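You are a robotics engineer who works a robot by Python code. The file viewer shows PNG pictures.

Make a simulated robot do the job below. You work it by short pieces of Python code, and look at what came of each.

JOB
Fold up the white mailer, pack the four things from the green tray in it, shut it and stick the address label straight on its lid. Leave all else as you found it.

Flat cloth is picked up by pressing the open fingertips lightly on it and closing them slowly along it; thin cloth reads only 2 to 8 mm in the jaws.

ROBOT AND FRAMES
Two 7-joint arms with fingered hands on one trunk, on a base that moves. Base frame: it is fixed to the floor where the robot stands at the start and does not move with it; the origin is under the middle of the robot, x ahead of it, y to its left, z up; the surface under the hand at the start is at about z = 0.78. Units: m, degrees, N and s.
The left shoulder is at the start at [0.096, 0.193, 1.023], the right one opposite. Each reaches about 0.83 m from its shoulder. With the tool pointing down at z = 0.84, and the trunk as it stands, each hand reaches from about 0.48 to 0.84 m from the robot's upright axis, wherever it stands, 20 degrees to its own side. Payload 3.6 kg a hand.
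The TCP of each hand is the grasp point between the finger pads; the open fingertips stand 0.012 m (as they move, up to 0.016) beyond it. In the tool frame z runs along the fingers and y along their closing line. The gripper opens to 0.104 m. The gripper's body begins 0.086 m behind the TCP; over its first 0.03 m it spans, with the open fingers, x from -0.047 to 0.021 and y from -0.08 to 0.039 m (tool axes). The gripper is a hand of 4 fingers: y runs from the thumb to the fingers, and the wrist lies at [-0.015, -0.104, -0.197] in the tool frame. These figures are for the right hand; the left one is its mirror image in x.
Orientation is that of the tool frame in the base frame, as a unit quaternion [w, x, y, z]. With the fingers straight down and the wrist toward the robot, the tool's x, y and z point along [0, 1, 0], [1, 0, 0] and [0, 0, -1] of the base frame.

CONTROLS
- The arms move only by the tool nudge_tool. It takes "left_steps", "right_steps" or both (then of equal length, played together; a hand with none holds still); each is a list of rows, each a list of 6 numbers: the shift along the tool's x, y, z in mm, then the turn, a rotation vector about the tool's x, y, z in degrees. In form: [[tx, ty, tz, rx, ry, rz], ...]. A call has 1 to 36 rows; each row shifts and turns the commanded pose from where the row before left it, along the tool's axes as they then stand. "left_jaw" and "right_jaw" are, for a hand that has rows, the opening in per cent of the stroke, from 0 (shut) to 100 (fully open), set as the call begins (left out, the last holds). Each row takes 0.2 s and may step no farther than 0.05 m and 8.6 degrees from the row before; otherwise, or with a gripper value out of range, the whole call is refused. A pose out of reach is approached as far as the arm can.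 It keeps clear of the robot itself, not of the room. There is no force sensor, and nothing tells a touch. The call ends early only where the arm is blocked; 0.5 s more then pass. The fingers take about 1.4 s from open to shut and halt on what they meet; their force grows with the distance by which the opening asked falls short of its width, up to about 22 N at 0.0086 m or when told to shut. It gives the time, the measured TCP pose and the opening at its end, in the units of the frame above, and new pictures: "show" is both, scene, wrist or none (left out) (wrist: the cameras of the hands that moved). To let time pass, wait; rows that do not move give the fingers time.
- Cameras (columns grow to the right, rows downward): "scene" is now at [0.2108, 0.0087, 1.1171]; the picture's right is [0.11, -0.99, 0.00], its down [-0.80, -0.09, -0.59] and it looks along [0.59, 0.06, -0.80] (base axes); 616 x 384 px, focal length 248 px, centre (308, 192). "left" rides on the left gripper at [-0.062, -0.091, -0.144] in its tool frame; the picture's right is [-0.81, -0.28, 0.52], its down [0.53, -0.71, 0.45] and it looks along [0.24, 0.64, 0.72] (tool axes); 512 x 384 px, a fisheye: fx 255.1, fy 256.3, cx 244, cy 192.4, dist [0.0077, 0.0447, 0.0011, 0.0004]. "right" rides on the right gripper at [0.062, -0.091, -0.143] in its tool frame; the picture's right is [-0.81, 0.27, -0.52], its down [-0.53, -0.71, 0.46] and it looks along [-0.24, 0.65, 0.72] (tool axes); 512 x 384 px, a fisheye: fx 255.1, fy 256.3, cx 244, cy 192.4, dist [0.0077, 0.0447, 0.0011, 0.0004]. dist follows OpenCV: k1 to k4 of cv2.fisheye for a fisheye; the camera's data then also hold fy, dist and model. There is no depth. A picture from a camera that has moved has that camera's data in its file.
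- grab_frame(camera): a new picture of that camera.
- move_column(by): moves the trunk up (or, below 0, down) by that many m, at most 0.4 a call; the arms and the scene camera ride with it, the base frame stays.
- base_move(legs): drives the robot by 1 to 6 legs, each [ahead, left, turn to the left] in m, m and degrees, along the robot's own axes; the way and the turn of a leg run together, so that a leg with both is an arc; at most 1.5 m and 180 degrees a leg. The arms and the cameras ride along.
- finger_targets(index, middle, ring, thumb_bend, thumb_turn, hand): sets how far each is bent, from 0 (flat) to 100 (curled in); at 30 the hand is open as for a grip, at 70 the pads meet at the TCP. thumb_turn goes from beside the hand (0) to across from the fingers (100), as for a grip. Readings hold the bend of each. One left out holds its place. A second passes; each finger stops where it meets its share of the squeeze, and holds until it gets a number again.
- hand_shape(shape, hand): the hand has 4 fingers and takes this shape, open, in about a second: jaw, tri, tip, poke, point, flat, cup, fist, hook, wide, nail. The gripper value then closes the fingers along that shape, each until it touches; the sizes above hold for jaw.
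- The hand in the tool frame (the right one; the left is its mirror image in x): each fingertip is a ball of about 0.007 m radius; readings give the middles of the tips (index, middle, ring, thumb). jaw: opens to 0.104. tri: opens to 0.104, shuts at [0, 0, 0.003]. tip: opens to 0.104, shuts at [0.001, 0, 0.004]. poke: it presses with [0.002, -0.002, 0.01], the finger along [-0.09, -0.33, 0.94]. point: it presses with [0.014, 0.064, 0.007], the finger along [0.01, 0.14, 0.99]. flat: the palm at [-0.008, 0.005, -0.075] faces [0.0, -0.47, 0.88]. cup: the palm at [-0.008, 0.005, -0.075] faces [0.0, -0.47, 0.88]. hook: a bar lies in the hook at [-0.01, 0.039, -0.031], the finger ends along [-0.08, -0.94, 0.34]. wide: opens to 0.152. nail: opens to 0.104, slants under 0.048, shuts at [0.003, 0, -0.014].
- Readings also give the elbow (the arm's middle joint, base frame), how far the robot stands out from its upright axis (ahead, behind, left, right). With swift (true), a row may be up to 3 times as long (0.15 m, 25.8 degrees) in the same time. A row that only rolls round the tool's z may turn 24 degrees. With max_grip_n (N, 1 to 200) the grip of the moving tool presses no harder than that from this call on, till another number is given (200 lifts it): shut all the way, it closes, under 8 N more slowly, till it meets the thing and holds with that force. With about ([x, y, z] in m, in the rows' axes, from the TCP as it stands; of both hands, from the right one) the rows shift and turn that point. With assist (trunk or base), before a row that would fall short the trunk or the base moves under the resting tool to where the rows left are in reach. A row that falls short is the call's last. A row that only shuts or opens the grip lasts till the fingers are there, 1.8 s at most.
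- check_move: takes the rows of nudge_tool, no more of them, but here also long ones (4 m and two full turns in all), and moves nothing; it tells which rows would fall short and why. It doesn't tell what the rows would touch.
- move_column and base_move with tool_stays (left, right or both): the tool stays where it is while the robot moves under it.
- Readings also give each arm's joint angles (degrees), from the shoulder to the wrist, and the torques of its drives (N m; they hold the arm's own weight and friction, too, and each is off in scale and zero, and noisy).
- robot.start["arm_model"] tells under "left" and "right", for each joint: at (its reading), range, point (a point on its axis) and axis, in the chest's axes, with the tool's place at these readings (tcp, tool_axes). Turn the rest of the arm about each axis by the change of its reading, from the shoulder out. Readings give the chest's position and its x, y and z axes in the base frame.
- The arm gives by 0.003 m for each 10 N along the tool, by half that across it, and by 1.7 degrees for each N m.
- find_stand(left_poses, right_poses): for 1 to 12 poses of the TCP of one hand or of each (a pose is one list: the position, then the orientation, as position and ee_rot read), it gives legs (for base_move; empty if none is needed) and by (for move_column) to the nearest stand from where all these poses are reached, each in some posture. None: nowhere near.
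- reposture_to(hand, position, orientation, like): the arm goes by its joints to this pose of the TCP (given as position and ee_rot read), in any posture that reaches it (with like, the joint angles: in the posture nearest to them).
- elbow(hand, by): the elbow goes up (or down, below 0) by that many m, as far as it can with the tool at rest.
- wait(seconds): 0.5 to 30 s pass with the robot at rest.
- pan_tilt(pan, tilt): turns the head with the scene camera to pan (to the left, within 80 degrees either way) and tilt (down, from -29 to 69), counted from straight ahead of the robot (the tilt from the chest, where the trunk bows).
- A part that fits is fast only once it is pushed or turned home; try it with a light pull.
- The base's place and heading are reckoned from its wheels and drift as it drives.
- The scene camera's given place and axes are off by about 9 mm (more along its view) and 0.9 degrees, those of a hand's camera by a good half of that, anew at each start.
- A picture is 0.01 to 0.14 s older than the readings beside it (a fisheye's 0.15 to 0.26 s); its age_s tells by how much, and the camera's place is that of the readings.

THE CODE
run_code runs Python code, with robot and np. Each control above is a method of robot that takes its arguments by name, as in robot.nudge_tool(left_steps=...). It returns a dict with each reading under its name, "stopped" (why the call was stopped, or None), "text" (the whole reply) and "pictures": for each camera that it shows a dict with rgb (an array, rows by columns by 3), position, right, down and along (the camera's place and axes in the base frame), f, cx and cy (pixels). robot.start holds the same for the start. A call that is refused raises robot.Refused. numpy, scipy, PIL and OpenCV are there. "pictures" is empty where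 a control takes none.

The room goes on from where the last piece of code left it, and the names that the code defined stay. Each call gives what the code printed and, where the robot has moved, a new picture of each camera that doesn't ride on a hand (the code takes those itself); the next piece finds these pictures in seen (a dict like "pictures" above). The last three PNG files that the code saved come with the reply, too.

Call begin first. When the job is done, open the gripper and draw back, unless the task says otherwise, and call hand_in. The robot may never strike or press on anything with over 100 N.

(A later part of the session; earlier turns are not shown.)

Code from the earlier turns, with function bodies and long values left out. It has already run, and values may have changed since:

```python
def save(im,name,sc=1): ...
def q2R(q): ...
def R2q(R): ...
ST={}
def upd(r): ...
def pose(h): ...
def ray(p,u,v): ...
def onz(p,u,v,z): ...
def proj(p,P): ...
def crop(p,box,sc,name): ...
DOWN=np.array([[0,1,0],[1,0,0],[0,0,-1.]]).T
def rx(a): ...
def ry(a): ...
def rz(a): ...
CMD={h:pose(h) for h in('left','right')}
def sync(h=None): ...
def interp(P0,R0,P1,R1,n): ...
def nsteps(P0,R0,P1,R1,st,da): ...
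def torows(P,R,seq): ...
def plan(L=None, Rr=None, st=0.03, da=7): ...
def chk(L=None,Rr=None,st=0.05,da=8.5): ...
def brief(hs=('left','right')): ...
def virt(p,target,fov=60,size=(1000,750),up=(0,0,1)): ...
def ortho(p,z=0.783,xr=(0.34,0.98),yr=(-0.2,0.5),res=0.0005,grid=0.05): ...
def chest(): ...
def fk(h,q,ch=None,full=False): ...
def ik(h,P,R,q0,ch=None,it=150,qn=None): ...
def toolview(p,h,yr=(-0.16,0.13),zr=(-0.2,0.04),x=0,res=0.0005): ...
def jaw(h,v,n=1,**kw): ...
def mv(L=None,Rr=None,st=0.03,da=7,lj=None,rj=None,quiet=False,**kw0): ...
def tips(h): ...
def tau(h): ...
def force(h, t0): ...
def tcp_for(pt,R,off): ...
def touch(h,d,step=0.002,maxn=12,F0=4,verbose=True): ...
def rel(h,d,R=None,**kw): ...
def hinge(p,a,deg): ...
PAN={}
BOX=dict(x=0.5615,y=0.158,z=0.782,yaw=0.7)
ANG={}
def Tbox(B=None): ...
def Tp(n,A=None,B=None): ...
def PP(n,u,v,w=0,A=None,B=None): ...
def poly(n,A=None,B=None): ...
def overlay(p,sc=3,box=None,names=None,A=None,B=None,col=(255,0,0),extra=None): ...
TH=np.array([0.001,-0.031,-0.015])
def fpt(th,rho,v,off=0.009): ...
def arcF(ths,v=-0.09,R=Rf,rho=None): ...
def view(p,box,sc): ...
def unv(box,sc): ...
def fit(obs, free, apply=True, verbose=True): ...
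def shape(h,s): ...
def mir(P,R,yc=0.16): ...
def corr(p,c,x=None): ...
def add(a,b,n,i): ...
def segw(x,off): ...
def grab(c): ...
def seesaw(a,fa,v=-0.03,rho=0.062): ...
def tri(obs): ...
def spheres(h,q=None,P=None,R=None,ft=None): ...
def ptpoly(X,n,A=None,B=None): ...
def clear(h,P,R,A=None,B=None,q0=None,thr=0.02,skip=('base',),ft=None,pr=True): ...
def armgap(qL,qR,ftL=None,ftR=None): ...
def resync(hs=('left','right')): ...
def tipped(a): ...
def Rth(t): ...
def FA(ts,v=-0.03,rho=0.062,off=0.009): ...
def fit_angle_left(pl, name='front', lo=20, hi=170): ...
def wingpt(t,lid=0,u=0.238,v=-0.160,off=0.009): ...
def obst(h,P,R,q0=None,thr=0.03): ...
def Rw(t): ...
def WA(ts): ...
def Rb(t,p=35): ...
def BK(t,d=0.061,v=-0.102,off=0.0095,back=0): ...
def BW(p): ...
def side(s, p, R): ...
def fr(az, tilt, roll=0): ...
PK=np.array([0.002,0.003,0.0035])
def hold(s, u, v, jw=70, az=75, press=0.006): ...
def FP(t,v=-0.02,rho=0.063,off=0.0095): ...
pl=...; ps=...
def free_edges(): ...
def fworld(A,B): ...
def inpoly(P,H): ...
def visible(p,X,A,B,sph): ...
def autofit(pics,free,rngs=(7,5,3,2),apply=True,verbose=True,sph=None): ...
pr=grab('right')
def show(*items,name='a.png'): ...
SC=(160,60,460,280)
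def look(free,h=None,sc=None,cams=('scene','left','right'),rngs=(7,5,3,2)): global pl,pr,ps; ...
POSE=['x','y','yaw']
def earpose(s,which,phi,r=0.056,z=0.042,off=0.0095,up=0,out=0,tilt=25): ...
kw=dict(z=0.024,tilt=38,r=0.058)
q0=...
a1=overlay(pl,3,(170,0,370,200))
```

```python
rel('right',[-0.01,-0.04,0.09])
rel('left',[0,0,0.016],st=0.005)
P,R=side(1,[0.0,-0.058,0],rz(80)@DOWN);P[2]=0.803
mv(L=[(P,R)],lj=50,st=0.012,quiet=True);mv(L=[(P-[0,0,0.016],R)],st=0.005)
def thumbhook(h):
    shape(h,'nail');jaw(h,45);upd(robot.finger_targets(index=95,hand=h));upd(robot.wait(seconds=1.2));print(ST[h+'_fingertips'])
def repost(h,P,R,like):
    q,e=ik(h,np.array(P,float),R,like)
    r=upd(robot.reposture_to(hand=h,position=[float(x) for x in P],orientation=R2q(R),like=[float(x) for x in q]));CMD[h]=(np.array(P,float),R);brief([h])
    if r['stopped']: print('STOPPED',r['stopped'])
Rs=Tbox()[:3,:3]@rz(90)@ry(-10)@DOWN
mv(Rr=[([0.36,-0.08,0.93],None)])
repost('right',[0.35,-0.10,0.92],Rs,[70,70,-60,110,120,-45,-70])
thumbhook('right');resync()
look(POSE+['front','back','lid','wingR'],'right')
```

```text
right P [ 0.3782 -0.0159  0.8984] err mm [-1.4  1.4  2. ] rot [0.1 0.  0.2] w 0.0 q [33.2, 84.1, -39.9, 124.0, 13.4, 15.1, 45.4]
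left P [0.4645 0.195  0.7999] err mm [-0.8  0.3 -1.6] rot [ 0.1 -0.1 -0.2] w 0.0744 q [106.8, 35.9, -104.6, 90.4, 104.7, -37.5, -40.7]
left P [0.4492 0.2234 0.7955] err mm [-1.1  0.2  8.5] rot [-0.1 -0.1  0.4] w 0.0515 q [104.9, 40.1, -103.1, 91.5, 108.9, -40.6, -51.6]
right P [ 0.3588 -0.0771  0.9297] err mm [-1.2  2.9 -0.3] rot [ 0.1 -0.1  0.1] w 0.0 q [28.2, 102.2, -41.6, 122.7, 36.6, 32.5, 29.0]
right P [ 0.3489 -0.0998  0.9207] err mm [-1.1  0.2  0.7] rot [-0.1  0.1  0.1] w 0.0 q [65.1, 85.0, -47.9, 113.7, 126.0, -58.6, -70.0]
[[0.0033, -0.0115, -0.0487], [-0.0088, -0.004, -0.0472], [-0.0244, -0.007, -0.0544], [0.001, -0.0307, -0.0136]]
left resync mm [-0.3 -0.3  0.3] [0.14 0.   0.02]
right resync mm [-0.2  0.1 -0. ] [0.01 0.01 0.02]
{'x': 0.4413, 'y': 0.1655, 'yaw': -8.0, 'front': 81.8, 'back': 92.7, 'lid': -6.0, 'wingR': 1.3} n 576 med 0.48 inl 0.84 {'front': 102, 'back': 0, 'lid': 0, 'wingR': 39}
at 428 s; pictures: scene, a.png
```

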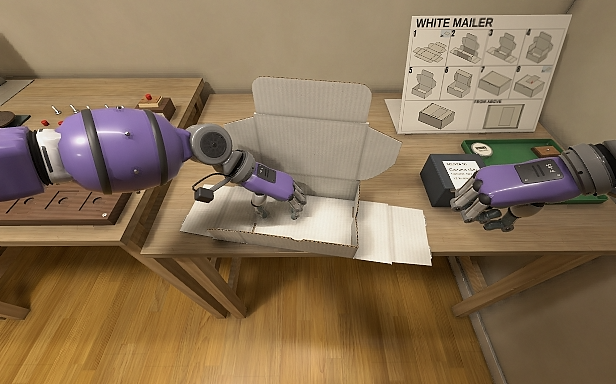

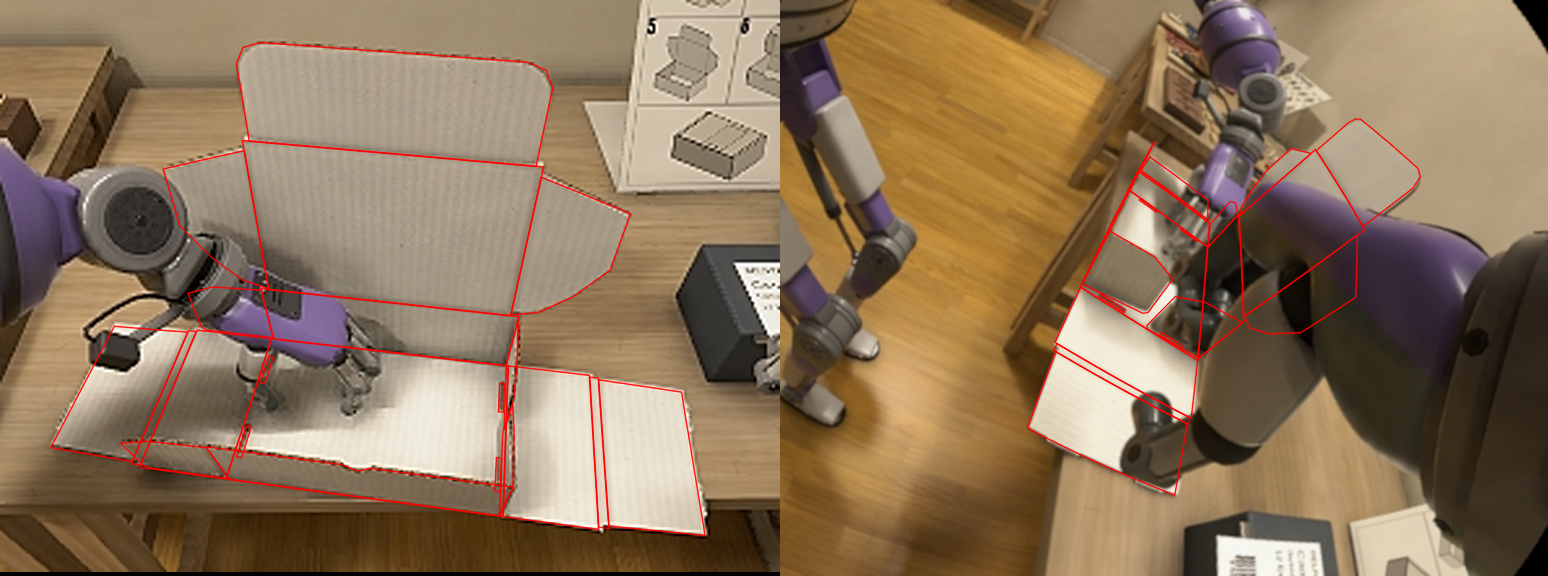

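```python
import inspect
print(BOX, ANG)
print(PAN)
print(TH, PK)
brief()
```

```text
{'x': 0.44129655537716067, 'y': 0.16548955191613215, 'z': 0.7815, 'yaw': -8.032857547888133} {'front': 81.7881062379726, 'back': 92.66498987629468, 'lid': -6.03922569308927, 'wingR': 1.3171934897272777, 'bearR': 89.57555086683874, 'fearR': 90.95906380770329}
{'base': (None, None, None, [(-0.075, -0.114), (-0.075, 0.114), (0.075, 0.114), (0.075, -0.114)]), 'front': ('base', (-0.075, 0, 0), (0, 1, 0), [(-0.075, -0.111), (-0.075, 0.111), (-0.15, 0.111), (-0.15, 0.01), (-0.14, 0), (-0.15, -0.01), (-0.15, -0.111)]), 'back': ('base', (0.075, 0, 0), (0, -1, 0), [(0.075, -0.112), (0.075, 0.112), (0.15, 0.112), (0.15, -0.112)]), 'lid': ('back', (0.15, 0, 0), (0, -1, 0), [(0.15, -0.105), (0.15, 0.105), (0.295, 0.105), (0.295, -0.105)]), 'tuck': ('lid', (0.295, 0, 0), (0, -1, 0), [(0.295, -0.1), (0.295, 0.1), (0.35, 0.1), (0.361, 0.094), (0.365, 0.082), (0.365, -0.082), (0.361, -0.094), (0.35, -0.1)]), 'fearL': ('front', (0, 0.111, 0), (1, 0, 0), [(-0.077, 0.111), (-0.077, np.float64(0.179)), (-0.081, np.float64(0.183)), (-0.132, np.float64(0.183)), (-0.145, 0.157), (-0.148, 0.111)]), 'bearL': ('back', (0, 0.112, 0), (1, 0, 0), [(0.077, 0.112), (0.077, np.float64(0.179)), (0.081, np.float64(0.183)), (0.132, np.float64(0.183)), (0.145, 0.157), (0.148, 0.112)]), 'wingL': ('lid', (0, 0.105, 0), (1, 0, 0), [(0.151, 0.105), (0.158, 0.127), (0.18, 0.15), (0.212, 0.171), (0.265, 0.171), (0.287, 0.105)]), 'sideL': ('base', (0, 0.114, 0), (1, 0, 0), [(-0.075, 0.114), (-0.075, 0.189), (0.075, 0.189), (0.075, 0.114)]), 'topL': ('sideL', (0, 0.189, 0), (1, 0, 0), [(-0.073, 0.189), (-0.073, 0.197), (0.073, 0.197), (0.073, 0.189)]), 'inL': ('topL', (0, 0.197, 0), (1, 0, 0), [(-0.071, 0.197), (-0.068, np.float64(0.271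)), (0.068, np.float64(0.271)), (0.071, 0.197)]), 'slotAL': ('base', (0, 0, 0), (1, 0, 0), [(-0.054, 0.1068), (-0.054, 0.1112), (-0.023, 0.1112), (-0.023, 0.1068)]), 'slotBL': ('base', (0, 0, 0), (1, 0, 0), [(0.054, 0.1068), (0.054, 0.1112), (0.023, 0.1112), (0.023, 0.1068)]), 'fearR': ('front', (0, -0.111, 0), (-1, 0, 0), [(-0.077, -0.111), (-0.077, np.float64(-0.179)), (-0.081, np.float64(-0.183)), (-0.132, np.float64(-0.183)), (-0.145, -0.157), (-0.148, -0.111)]), 'bearR': ('back', (0, -0.112, 0), (-1, 0, 0), [(0.077, -0.112), (0.077, np.float64(-0.179)), (0.081, np.float64(-0.183)), (0.132, np.float64(-0.183)), (0.145, -0.157), (0.148, -0.112)]), 'wingR': ('lid', (0, -0.105, 0), (-1, 0, 0), [(0.151, -0.105), (0.158, -0.127), (0.18, -0.15), (0.212, -0.171), (0.265, -0.171), (0.287, -0.105)]), 'sideR': ('base', (0, -0.114, 0), (-1, 0, 0), [(-0.075, -0.114), (-0.075, -0.189), (0.075, -0.189), (0.075, -0.114)]), 'topR': ('sideR', (0, -0.189, 0), (-1, 0, 0), [(-0.073, -0.189), (-0.073, -0.197), (0.073, -0.197), (0.073, -0.189)]), 'inR': ('topR', (0, -0.197, 0), (-1, 0, 0), [(-0.071, -0.197), (-0.068, np.float64(-0.271)), (0.068, np.float64(-0.271)), (0.071, -0.197)]), 'slotAR': ('base', (0, 0, 0), (1, 0, 0), [(-0.054, -0.1068), (-0.054, -0.1112), (-0.023, -0.1112), (-0.023, -0.1068)]), 'slotBR': ('base', (0, 0, 0), (1, 0, 0), [(0.054, -0.1068), (0.054, -0.1112), (0.023, -0.1112), (0.023, -0.1068)])}
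[ 0.001 -0.031 -0.015] [0.002  0.003  0.0035]
left P [0.4513 0.2226 0.7926] err mm [ 1.3 -0.3  5.3] rot [-0.4 -0.2 -0. ] w 0.0524 q [104.3, 39.7, -102.8, 90.7, 109.4, -40.8, -52.7]
right P [ 0.3492 -0.0999  0.9204] err mm [-0.6  0.   0.4] rot [ 0.   0.2 -0.1] w 0.0243 q [65.1, 85.0, -48.0, 113.6, 125.9, -58.6, -69.9]
at 428 s; pictures: none, as the robot has not moved
```

```python
print(SC)
ps=grab('scene');pl=grab('left');pr=grab('right')
show(overlay(ps,2.6,SC),overlay(pr,1.5))
```

```text
(160, 60, 460, 280)
at 428 s; pictures: a.png
```

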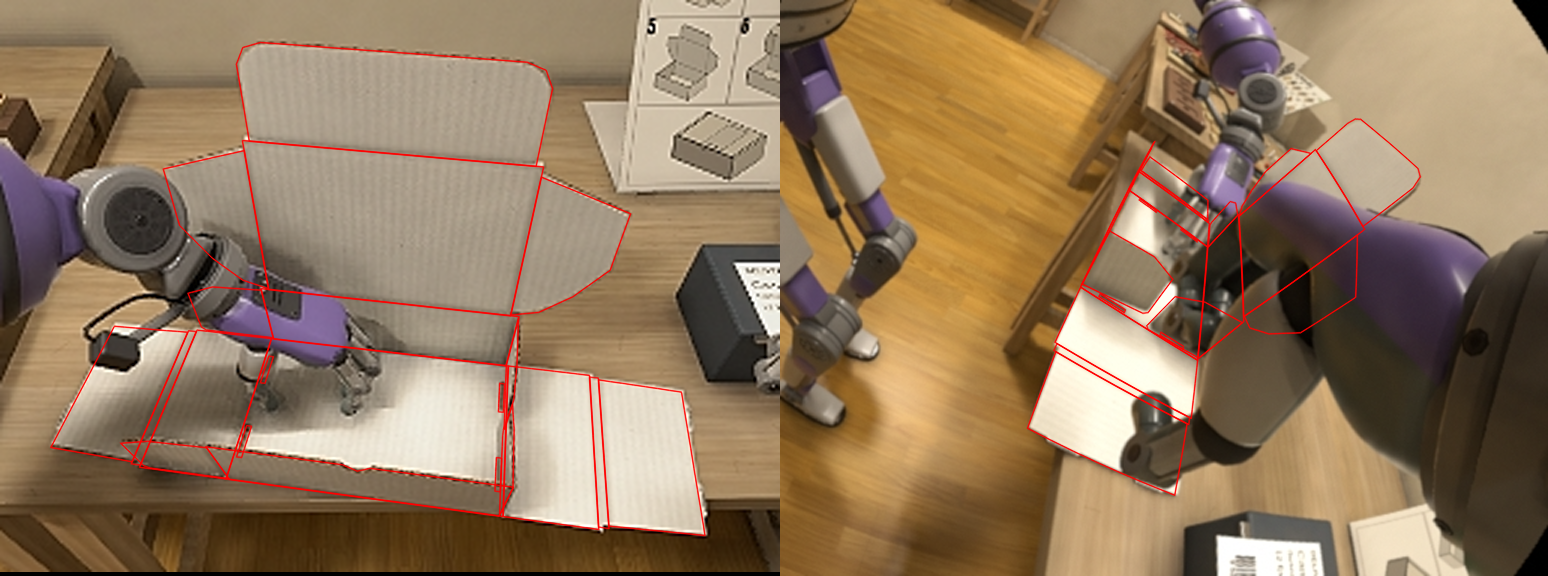

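```python
print(ST['right_fingertips'],ST['right_bend'])
def dd(a): a=np.radians(a);return np.array([0,-np.cos(a),np.sin(a)])
def nn(a): a=np.radians(a);return np.array([0,-np.sin(a),-np.cos(a)])
def prof(u,th,psi,r,w):
    return np.array([u,-0.114,0])+0.075*dd(th)+0.008*dd(th+psi/2)+r*dd(th+psi)+w*nn(th+psi)
R0=rz(90)@ry(-10)@DOWN
def thpose(s,u,th,psi,r,w=0.0085,d=(0,0,0),R=None):
    R=R0 if R is None else R
    return side(s,prof(u,th,psi,r,w)+np.array(d)-R@TH,R)
path=[thpose(-1,-0.058,0,0,0.095,d=(0,0,0.04)),thpose(-1,-0.058,0,0,0.095,d=(0,0,-0.004)),thpose(-1,-0.058,0,0,0.063,d=(0,0,-0.004))]
As=[(0,0)]*3
for th,psi,u,r in[(5,5,-.058,.062),(15,15,-.056,.06),(30,20,-.052,.058),(45,22,-.048,.056),(60,24,-.044,.055),(75,25,-.04,.055),(90,27,-.036,.055),(90,45,-.03,.055),(90,65,-.025,.055),(90,85,-.02,.055)]:
    path.append(thpose(-1,u,th,psi,r));As.append((th,psi))
q=None
for (P,R),(th,psi) in zip(path,As):
    A=dict(ANG,sideR=th,topR=psi/2,inR=psi/2)
    print(th,psi,P.round(3),end=' ');q,o=clear('right',P,R,A,q0=q,thr=0.015);print('     ',obst('right',P,R,q),armgap(ST['left_joint angles'],q))
r=chk(Rr=path)
```

```text
[[0.0033, -0.0115, -0.0487], [-0.0088, -0.004, -0.0472], [-0.0244, -0.007, -0.0544], [0.001, -0.0307, -0.0136]] [94.0, 93.0, 95.0, 39.0, 100.0]
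0 0 [ 0.349 -0.083  0.804] right ik 0.0000 [ 57.  75. -55. 106. 119. -49. -79.] {}
      {'thumb-table': 29} (236, 'index', 'ring')
0 0 [ 0.349 -0.083  0.76 ] right ik 0.0000 [ 54.  71. -57. 100. 119. -47. -84.] {'index-inR': 6, 'middle-inR': 6, 'ring-inR': 6}
      {'index-table': 20, 'middle-table': 8, 'ring-table': 8, 'thumb-table': 12} (237, 'index', 'ring')
0 0 [ 0.353 -0.051  0.76 ] right ik 0.0000 [ 57.  68. -59. 103. 113. -45. -77.] {'index-sideR': 15, 'index-topR': 12, 'index-inR': 6, 'middle-sideR': 15, 'middle-topR': 12, 'middle-inR': 6, 'ring-sideR': 15, 'ring-topR': 12, 'ring-inR': 6, 'thumb-inR': -6}
      {'index-table': 17, 'middle-table': 8, 'ring-table': 8, 'thumb-table': 7} (205, 'index', 'ring')
5 5 [ 0.353 -0.05   0.782] right ik 0.0000 [ 58.  70. -58. 106. 113. -46. -74.] {'thumb-inR': -4}
      {'thumb-table': 10} (203, 'index', 'ring')
15 15 [ 0.357 -0.042  0.817] right ik 0.0000 [ 62.  72. -57. 111. 112. -48. -68.] {'thumb-inR': -3}
      {} (195, 'index', 'ring')
30 20 [ 0.363 -0.021  0.854] right ik 0.0000 [ 67.  71. -57. 115. 109. -50. -59.] {'thumb-inR': 0}
      {} (182, 'index', 'ring')
45 22 [0.371 0.006 0.88 ] right ik 0.0000 [ 71.  68. -57. 117. 105. -52. -50.] {'thumb-inR': 0}
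      {} (159, 'palm', 'ring')
60 24 [0.38  0.038 0.898] right ik 0.0000 [ 76.  63. -57. 118. 100. -54. -41.] {'thumb-inR': -1}
      {} (134, 'palm', 'ring')
75 25 [0.389 0.072 0.908] right ik 0.0000 [ 79.  57. -59. 118.  95. -56. -34.] {'index-inR': 13, 'middle-inR': 13, 'ring-inR': 13, 'thumb-inR': -1}
      {} (107, 'palm', 'ring')
90 27 [0.398 0.109 0.908] right ik 0.0000 [ 81.  50. -61. 116.  90. -56. -29.] {'index-inR': 12, 'middle-inR': 12, 'ring-inR': 12, 'thumb-inR': -2}
      {} (77, 'palm', 'ring')
90 45 [0.406 0.125 0.899] right ik 0.0000 [ 82.  47. -62. 113.  88. -56. -28.] {'index-inR': 14, 'middle-inR': 14, 'ring-inR': 14, 'thumb-inR': -2}
      {} (59, 'palm', 'ring')
90 65 [0.413 0.139 0.885] right ik 0.0000 [ 81.  44. -64. 110.  86. -55. -28.] {'thumb-inR': -2}
      {} (38, 'palm', 'ring')
90 85 [0.419 0.147 0.866] right ik 0.0000 [ 80.  42. -65. 107.  85. -54. -30.] {'thumb-inR': -2}
      {} (19, 'palm', 'ring')
every row is in reach
right fingertips at the last pose, as now bent (base frame): [[0.413, 0.128, 0.912], [0.427, 0.134, 0.912], [0.442, 0.127, 0.919], [0.414, 0.114, 0.875]]
at 428 s; pictures: scene
```

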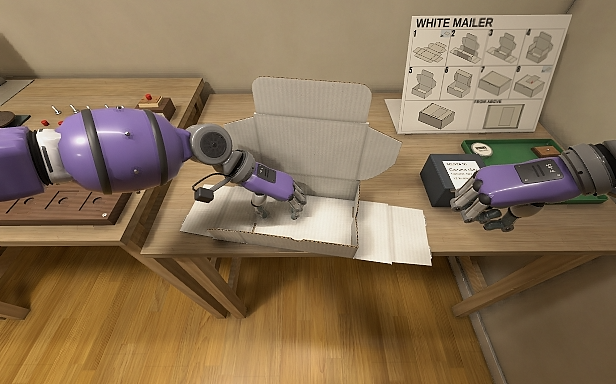

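```python
mv(Rr=path[0],quiet=True);mv(Rr=path[1],st=0.015)
ps=grab('scene');pr=grab('right')
print(tips('right'))
show(overlay(ps,4,(330,170,480,300),extra=tips('right')),overlay(pr,1.5,extra=tips('right')))
```

```text
right P [ 0.3472 -0.083   0.7627] err mm [-1.5 -0.1  3.1] rot [ 0.   0.2 -0.4] w 0.0246 q [56.7, 72.0, -59.5, 101.1, 120.0, -46.5, -84.1]
[[ 0.3396 -0.1023  0.8089]
 [ 0.3543 -0.0963  0.8085]
 [ 0.3691 -0.1028  0.815 ]
 [ 0.3415 -0.1151  0.7708]]
at 431 s; pictures: scene, a.png
```

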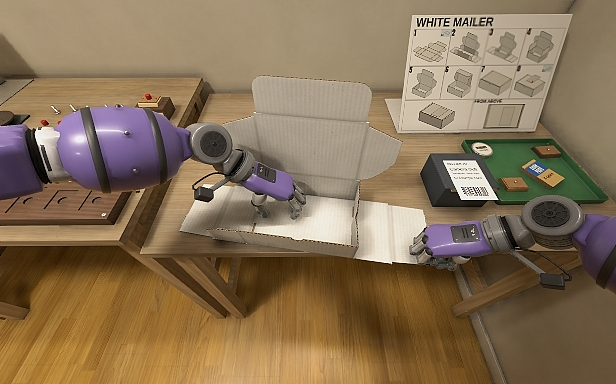

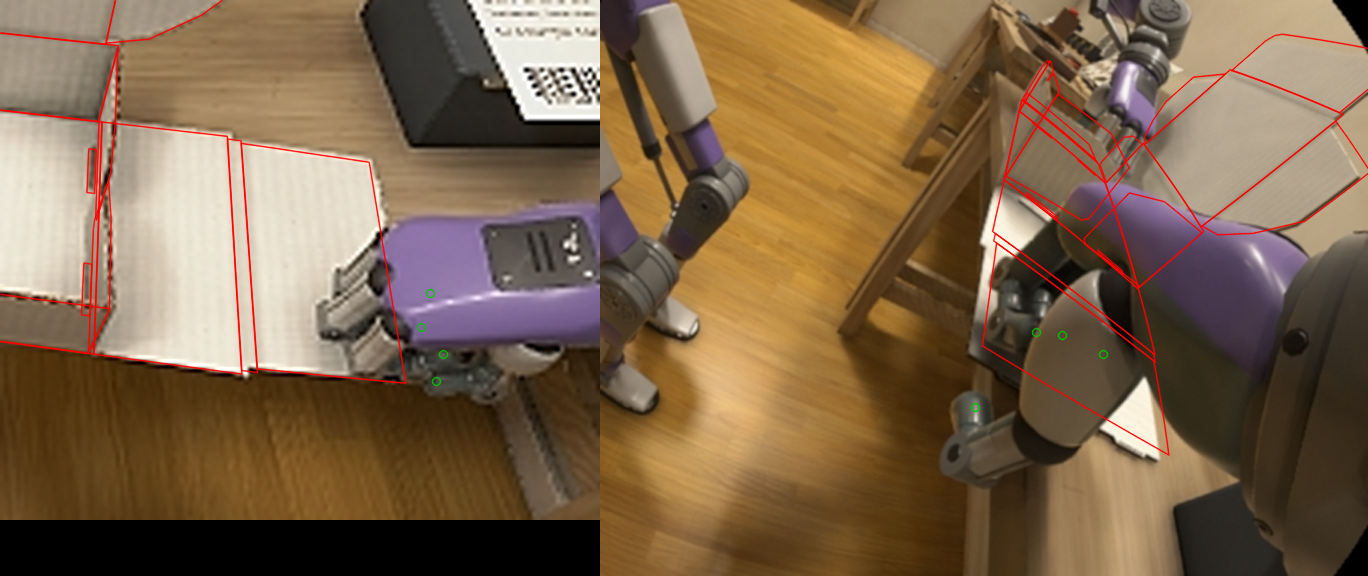

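```python
R1=rz(90)@ry(-18)@DOWN
p1=[thpose(-1,-0.055,0,0,0.095,d=(0,0,-0.004),R=R1),thpose(-1,-0.055,0,0,0.068,d=(0,0,-0.004),R=R1),thpose(-1,-0.055,3,3,0.062,R=R1),thpose(-1,-0.054,15,15,0.059,R=R1),thpose(-1,-0.052,30,20,0.057,R=rz(90)@ry(-14)@DOWN)]
for P,R in p1: print(obst('right',P,R))
r=chk(Rr=p1)
mv(Rr=p1[0],st=0.01);mv(Rr=p1[1:],st=0.008)
ANG.update(sideR=30,topR=9,inR=9)
look(POSE+['sideR','topR','inR'],'right')
```

```text
{'index-table': 21, 'middle-table': 12, 'ring-table': 12, 'thumb-table': 9}
{'index-table': 18, 'middle-table': 12, 'ring-table': 12, 'thumb-table': 5}
{'middle-table': 27, 'ring-table': 27, 'thumb-table': 5}
{}
{}
every row is in reach
right fingertips at the last pose, as now bent (base frame): [[0.356, -0.042, 0.9], [0.371, -0.036, 0.9], [0.386, -0.043, 0.907], [0.358, -0.053, 0.862]]
right P [ 0.3509 -0.0834  0.7647] err mm [-0.9 -1.1  0.4] rot [ 0.1 -0.   0.1] w 0.0246 q [54.3, 70.9, -58.1, 95.2, 133.7, -49.6, -98.0]
right P [ 0.3655 -0.0193  0.8528] err mm [ 1.9  0.7 -2.5] rot [ 0.  -0.3  0. ] w 0.0254 q [66.4, 72.1, -58.1, 113.2, 115.7, -47.4, -65.9]
{'x': 0.4427, 'y': 0.1652, 'yaw': -8.3, 'sideR': 30.0, 'topR': 21.2, 'inR': -5.4} n 527 med 0.44 inl 0.86 {'sideR': 38, 'topR': 6, 'inR': 78}
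at 436 s; pictures: scene, a.png
```

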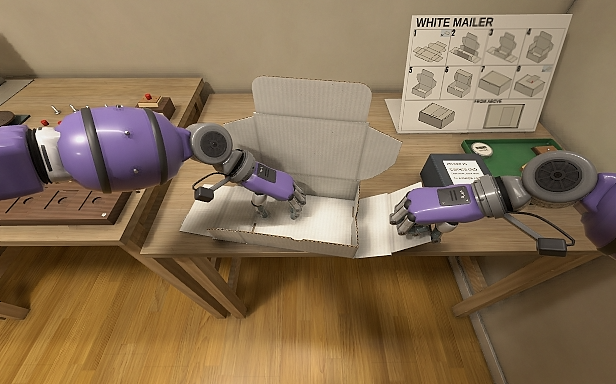

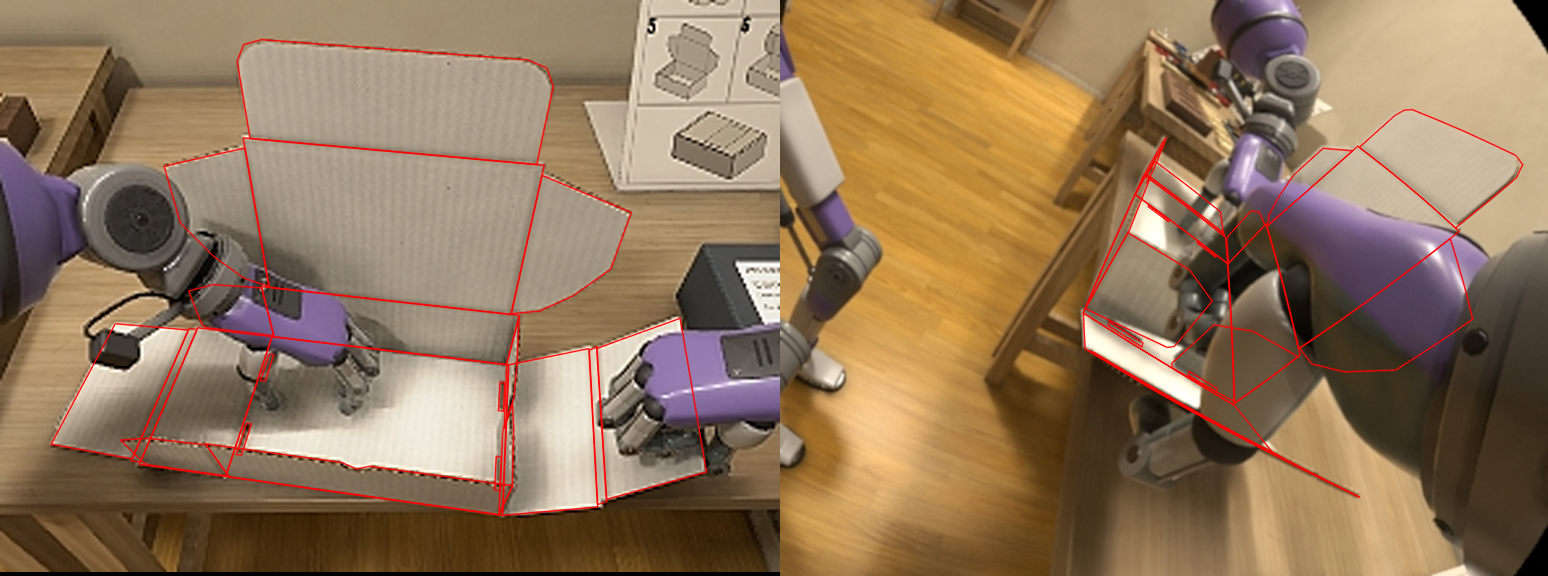

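```python
p2=[thpose(-1,-.048,45,20,.056),thpose(-1,-.044,58,22,.055)]
mv(Rr=p2,st=0.012)
ANG.update(sideR=58,topR=11,inR=10)
look(POSE+['sideR','inR','back','lid','wingR','front'],'right')
```

```text
right P [0.3795 0.0321 0.8952] err mm [-0.1  0.6 -0.7] rot [ 0.   0.2 -0.1] w 0.0251 q [78.7, 64.5, -61.4, 118.2, 101.7, -52.3, -42.1]
{'x': 0.4424, 'y': 0.1652, 'yaw': -8.3, 'sideR': 61.1, 'inR': 3.4, 'back': 92.2, 'lid': -5.0, 'wingR': 2.7, 'front': 82.5} n 474 med 0.32 inl 0.86 {'sideR': 25, 'inR': 51, 'back': 0, 'lid': 0, 'wingR': 33, 'front': 104}
at 438 s; pictures: scene, a.png
```

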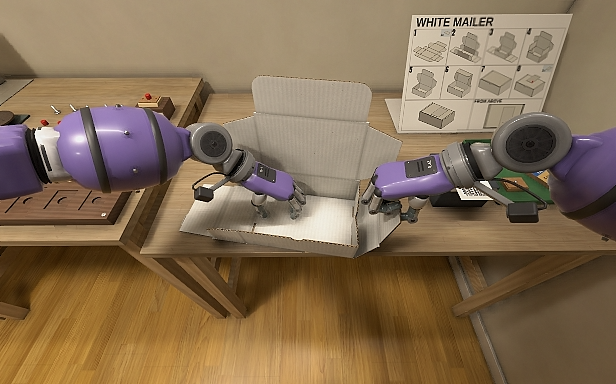

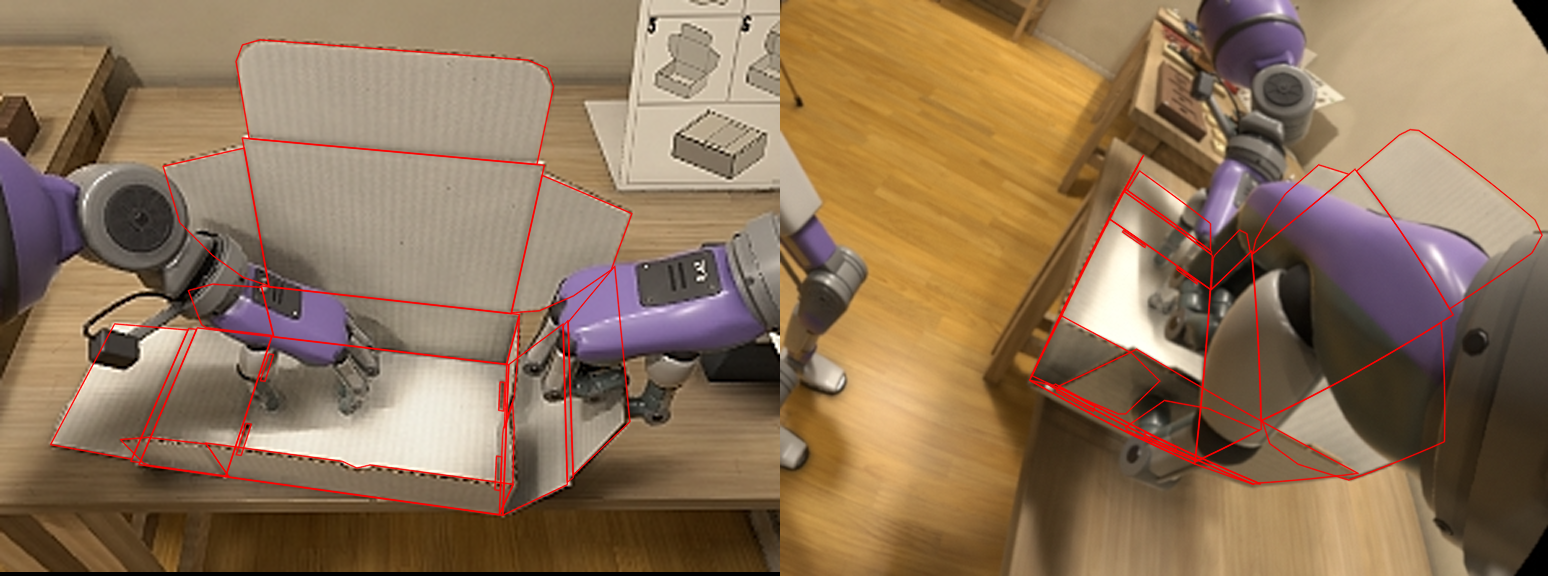

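```python
mv(Rr=[thpose(-1,-.042,66,22,.054),thpose(-1,-.04,74,22,.053)],st=0.006)
ANG.update(sideR=76,topR=9,inR=8)
look(POSE+['sideR','inR','lid','wingR'])
show(overlay(ps,2.6,SC),overlay(pr,1.5))
c=PP('inR',0.07,-0.25)
save(np.hstack([virt(pr,c,50,(600,500))['rgb'],virt(pl,c,40,(600,500))['rgb']]),'b.png')
```

```text
right P [0.3878 0.0651 0.906 ] err mm [-0.9 -1.6  0.2] rot [ 0.   0.2 -0.1] w 0.025 q [81.5, 58.9, -62.1, 118.0, 96.9, -53.7, -35.0]
{'x': 0.442, 'y': 0.1653, 'yaw': -8.4, 'sideR': 76.2, 'inR': 5.4, 'lid': -5.5, 'wingR': 2.8} n 466 med 0.5 inl 0.79 {'sideR': 26, 'inR': 51, 'lid': 0, 'wingR': 24}
at 440 s; pictures: scene, a.png, b.png
```

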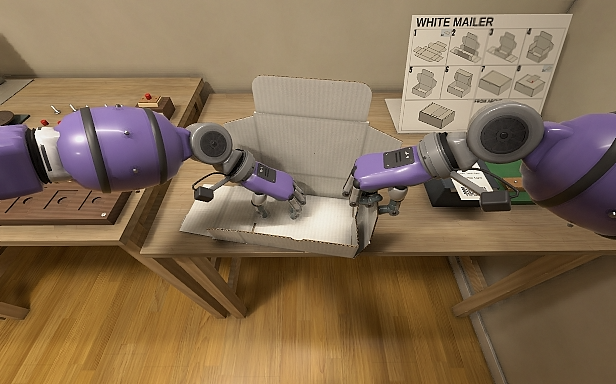

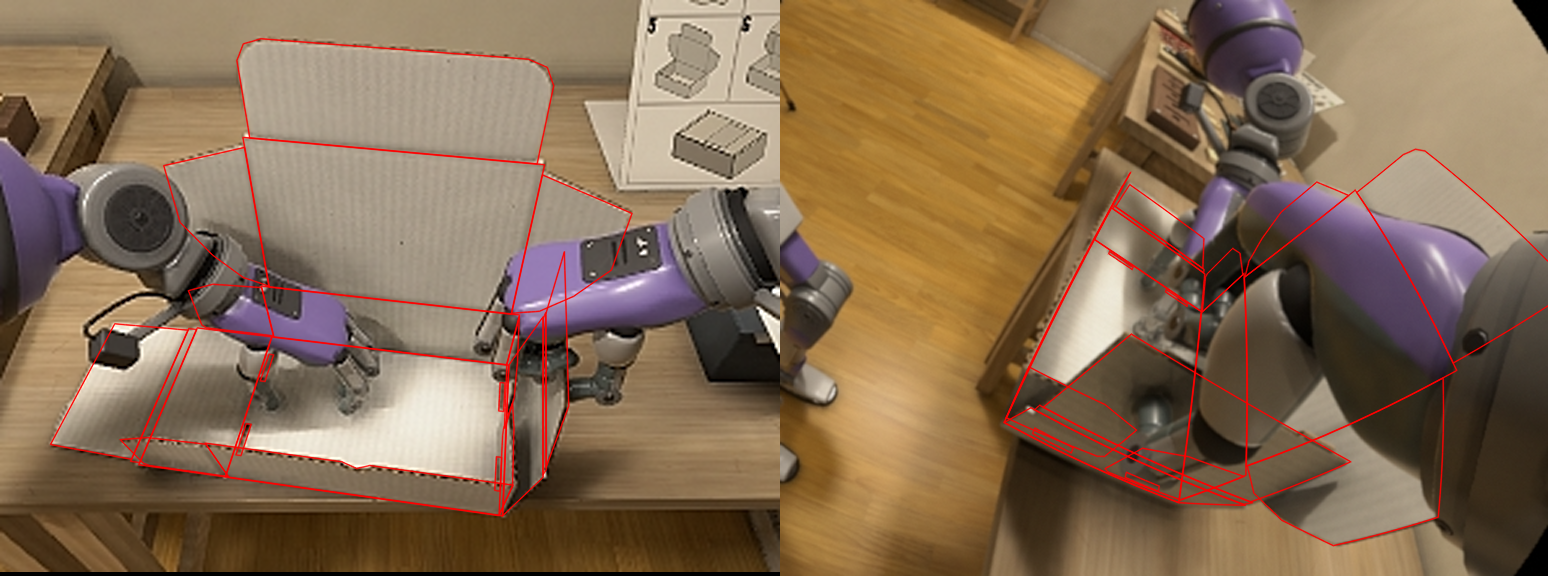

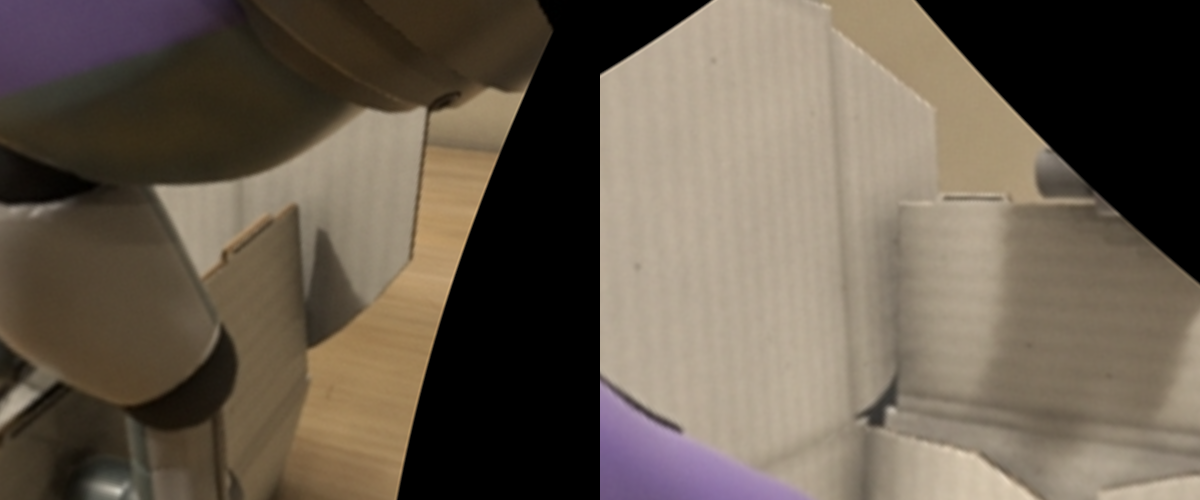

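```python
t0=tau('right')
mv(Rr=[thpose(-1,-.036,89,20,.053),thpose(-1,-.03,90,42,.053)],st=0.008)
ANG.update(sideR=90,topR=21,inR=21)
look(POSE+['sideR','topR','inR','front','fearR','bearR'])
print(force('right',t0))
show(overlay(ps,2.6,SC),overlay(pr,1.5))
c=PP('topR',0.0,-0.19)
save(np.hstack([virt(pr,c,70,(600,500))['rgb'],virt(pl,c,60,(600,500))['rgb']]),'b.png')
```

```text
right P [0.4055 0.1213 0.8992] err mm [-0.8  0.2 -0.5] rot [ 0.   0.2 -0.2] w 0.0251 q [85.1, 48.5, -66.2, 114.1, 89.3, -53.4, -27.0]
{'x': 0.4419, 'y': 0.1652, 'yaw': -8.4, 'sideR': 89.3, 'topR': 18.2, 'inR': 29.9, 'front': 82.6, 'fearR': 88.4, 'bearR': 85.2} n 473 med 0.48 inl 0.82 {'sideR': 38, 'topR': 7, 'inR': 64, 'front': 101, 'fearR': 24, 'bearR': 19}
[-1.5593 -3.5645  2.2733]
at 442 s; pictures: scene, a.png, b.png
```

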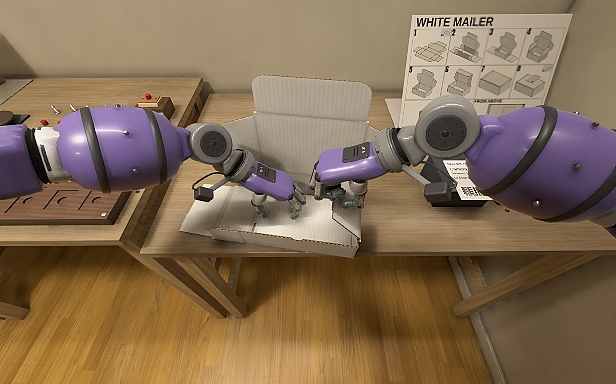

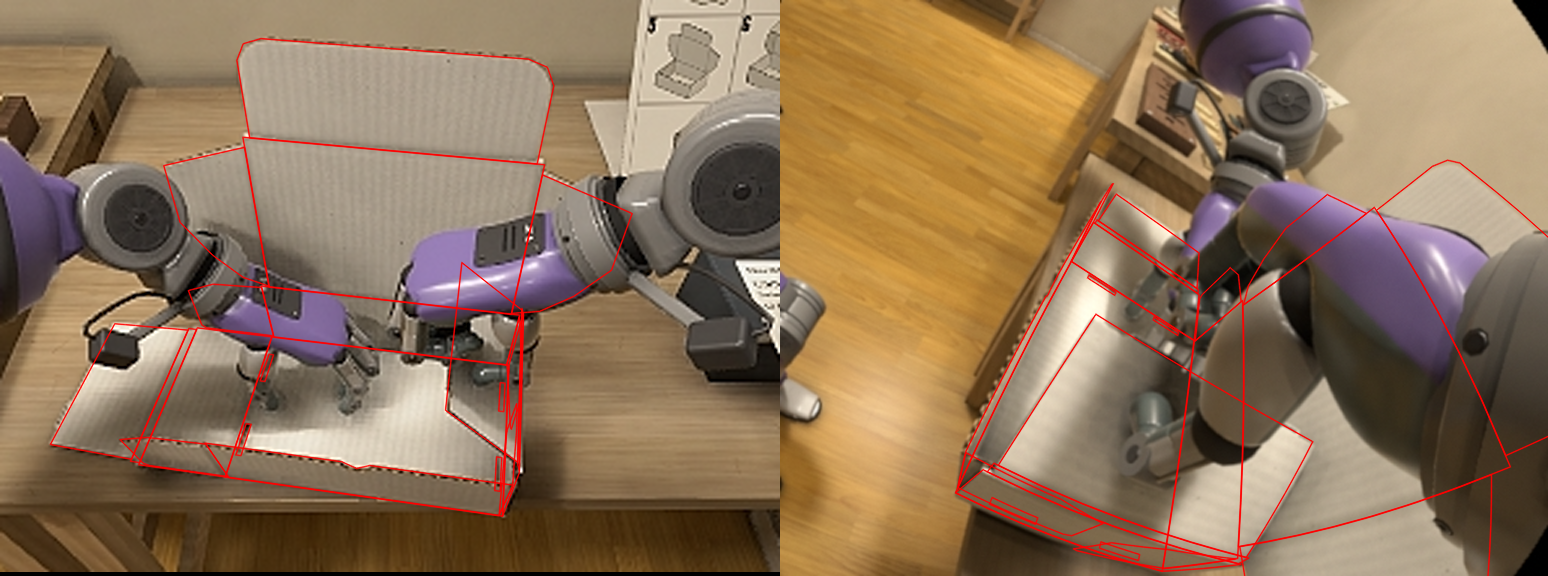

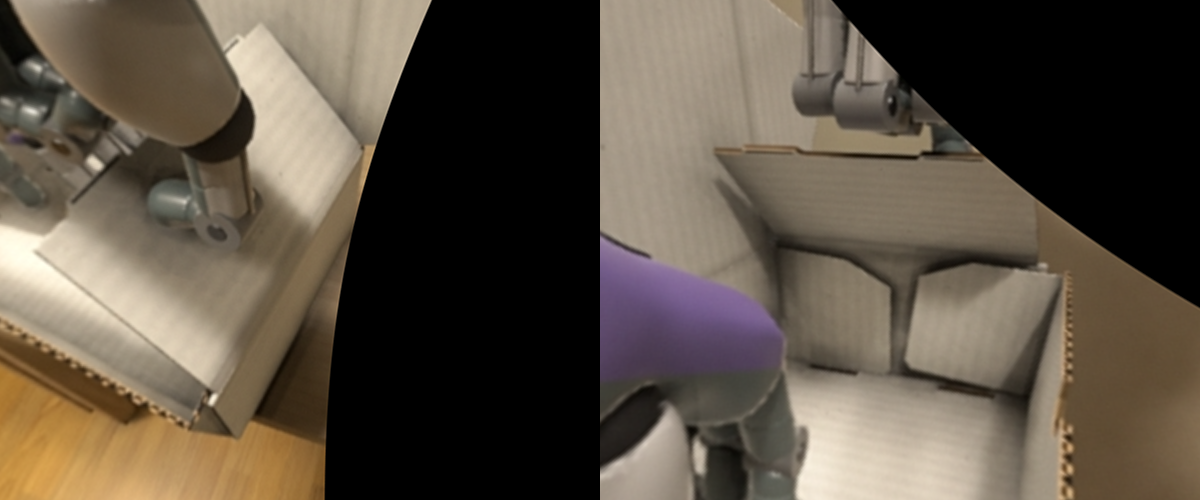

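```python
mv(Rr=[thpose(-1,-.025,90,62,.053),thpose(-1,-.02,90,82,.053,w=0.009)],st=0.008)
ANG.update(sideR=89,topR=42,inR=42)
look(POSE+['sideR','topR','inR','front'])
show(overlay(ps,2.6,SC),overlay(pr,1.5))
c=PP('topR',0.0,-0.19)
save(np.hstack([virt(pr,c,70,(600,500))['rgb'],virt(pl,c,60,(600,500))['rgb']]),'b.png')
```

```text
right P [0.4187 0.1441 0.8699] err mm [-0.8  0.3  0.5] rot [-0.1  0.2 -0.1] w 0.0248 q [83.4, 43.1, -68.1, 108.4, 86.1, -51.6, -28.5]
{'x': 0.4421, 'y': 0.1655, 'yaw': -8.3, 'sideR': 89.1, 'topR': 50.9, 'inR': 30.6, 'front': 82.6} n 437 med 0.39 inl 0.85 {'sideR': 35, 'topR': 6, 'inR': 76, 'front': 101}
at 444 s; pictures: scene, a.png, b.png
```

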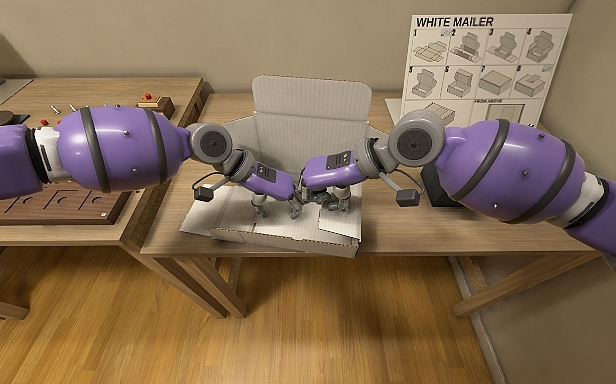

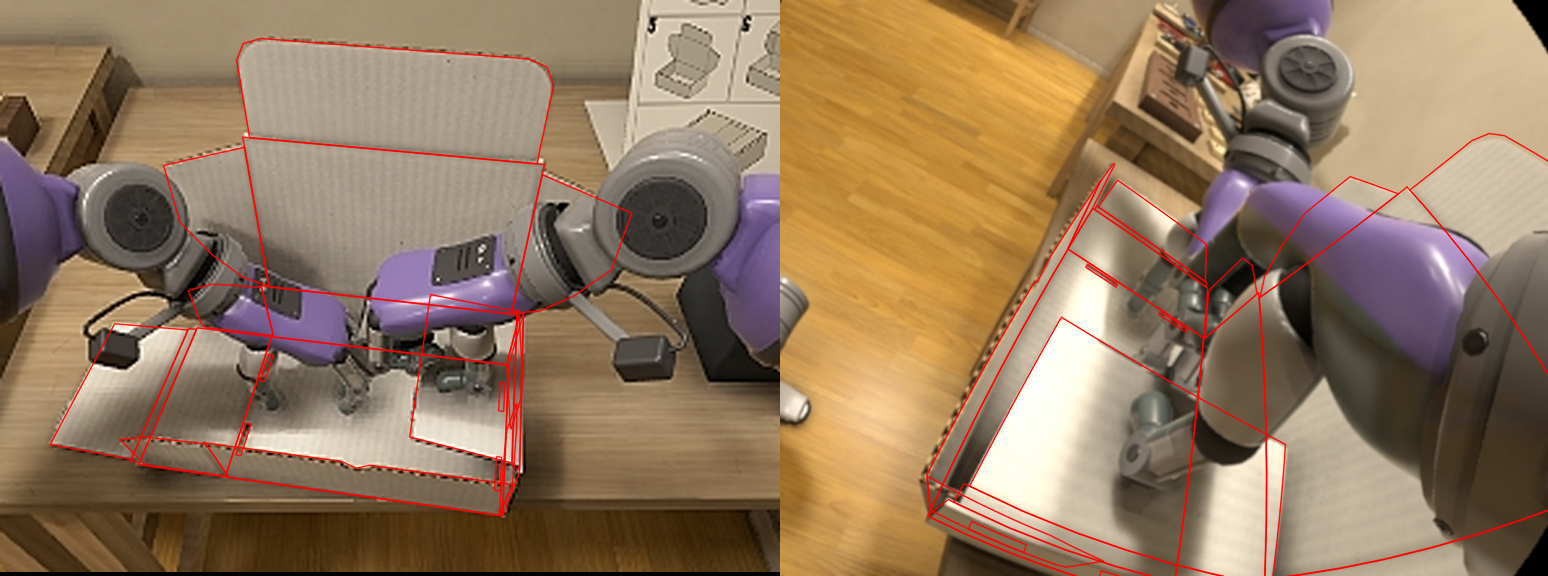

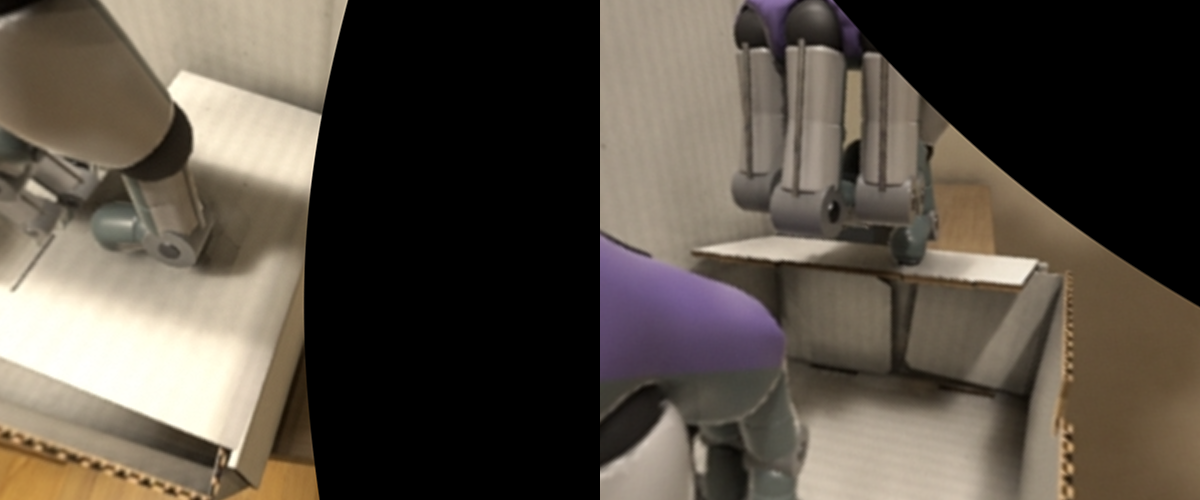

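```python
p3=[thpose(-1,-.025,90,60,.053),thpose(-1,-.03,85,40,.053),thpose(-1,-.03,68,38,.053),thpose(-1,-.03,52,36,.053),thpose(-1,-.03,50,36,.053,d=(0,-0.02,0.07))]
print([obst('right',*p) for p in p3])
mv(Rr=p3,st=0.015)
ANG.update(sideR=58,topR=20,inR=20)
look(POSE+['sideR','topR','inR','front'],'right')
```

```text
[{}, {}, {}, {}, {}]
right P [0.3905 0.0085 0.9583] err mm [ 1.   1.3 -1. ] rot [ 0.   0.  -0.1] w 0.0249 q [84.0, 67.3, -55.5, 117.2, 109.6, -60.5, -42.2]
{'x': 0.4423, 'y': 0.1652, 'yaw': -8.3, 'sideR': 54.4, 'topR': 33.3, 'inR': 1.0, 'front': 82.4} n 518 med 0.49 inl 0.82 {'sideR': 35, 'topR': 11, 'inR': 64, 'front': 103}
at 448 s; pictures: scene, a.png
```

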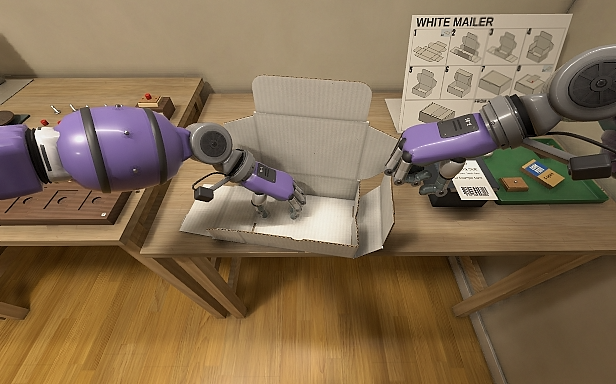

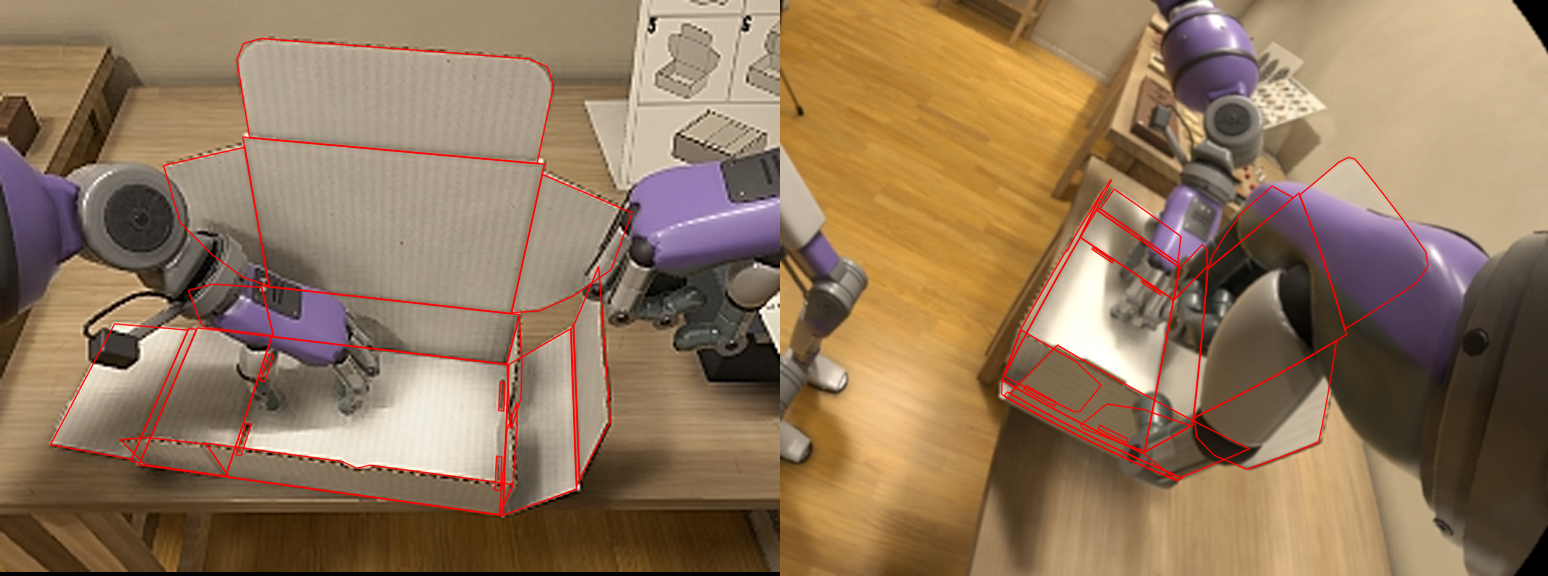

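```python
rel('right',[-0.01,-0.03,0.03],quiet=True)
shape('right','jaw')
JT={}
for v in (100,80,60,45,30,15,5):
    jaw('right',v);upd(robot.wait(seconds=0.5));JT[v]=np.array(ST['right_fingertips']);print(v,ST['right_fingertips'],ST['right_bend'])
jaw('right',60);brief()
```

```text
100 [[0.006, 0.0579, 0.0033], [-0.0119, 0.0583, 0.0045], [-0.0269, 0.0592, -0.0003], [0.0001, -0.0595, 0.0021]] [30.0, 30.0, 30.0, 34.0, 97.0]
80 [[0.0063, 0.0483, 0.0041], [-0.0103, 0.0496, 0.004], [-0.0275, 0.0502, 0.0003], [0.0, -0.0494, 0.0031]] [38.0, 38.0, 38.0, 37.0, 99.0]
60 [[0.0052, 0.0378, 0.0045], [-0.0109, 0.0379, 0.0043], [-0.0281, 0.0386, 0.0001], [-0.0002, -0.039, 0.0025]] [46.0, 46.0, 46.0, 47.0, 100.0]
45 [[0.006, 0.0301, 0.0042], [-0.0111, 0.03, 0.0039], [-0.0286, 0.0316, -0.0008], [0.0007, -0.0312, 0.0036]] [52.0, 52.0, 52.0, 52.0, 100.0]
30 [[0.0064, 0.0235, 0.0038], [-0.0104, 0.0229, 0.0039], [-0.0269, 0.0232, 0.0002], [0.0004, -0.0229, 0.0033]] [58.0, 58.0, 58.0, 57.0, 100.0]
15 [[0.0061, 0.0149, 0.0044], [-0.0111, 0.0152, 0.0046], [-0.027, 0.0159, 0.0001], [0.0002, -0.0159, 0.0026]] [64.0, 64.0, 64.0, 64.0, 100.0]
5 [[0.0059, 0.0105, 0.0048], [-0.0111, 0.009, 0.004], [-0.0268, 0.0095, 0.0008], [0.0005, -0.0112, 0.003]] [68.0, 68.0, 68.0, 68.0, 100.0]
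left P [0.4513 0.2227 0.7929] err mm [ 1.3 -0.2  5.6] rot [ 0.1 -0.2 -0. ] w 0.051 q [104.9, 39.8, -103.1, 91.1, 108.9, -41.0, -51.9]
right P [ 0.3788 -0.0218  0.9908] err mm [-0.7  1.   1.5] rot [ 0.   0.2 -0. ] w 0.06 q [84.9, 72.8, -51.7, 117.9, 116.2, -64.3, -44.8]
at 462 s; pictures: scene
```

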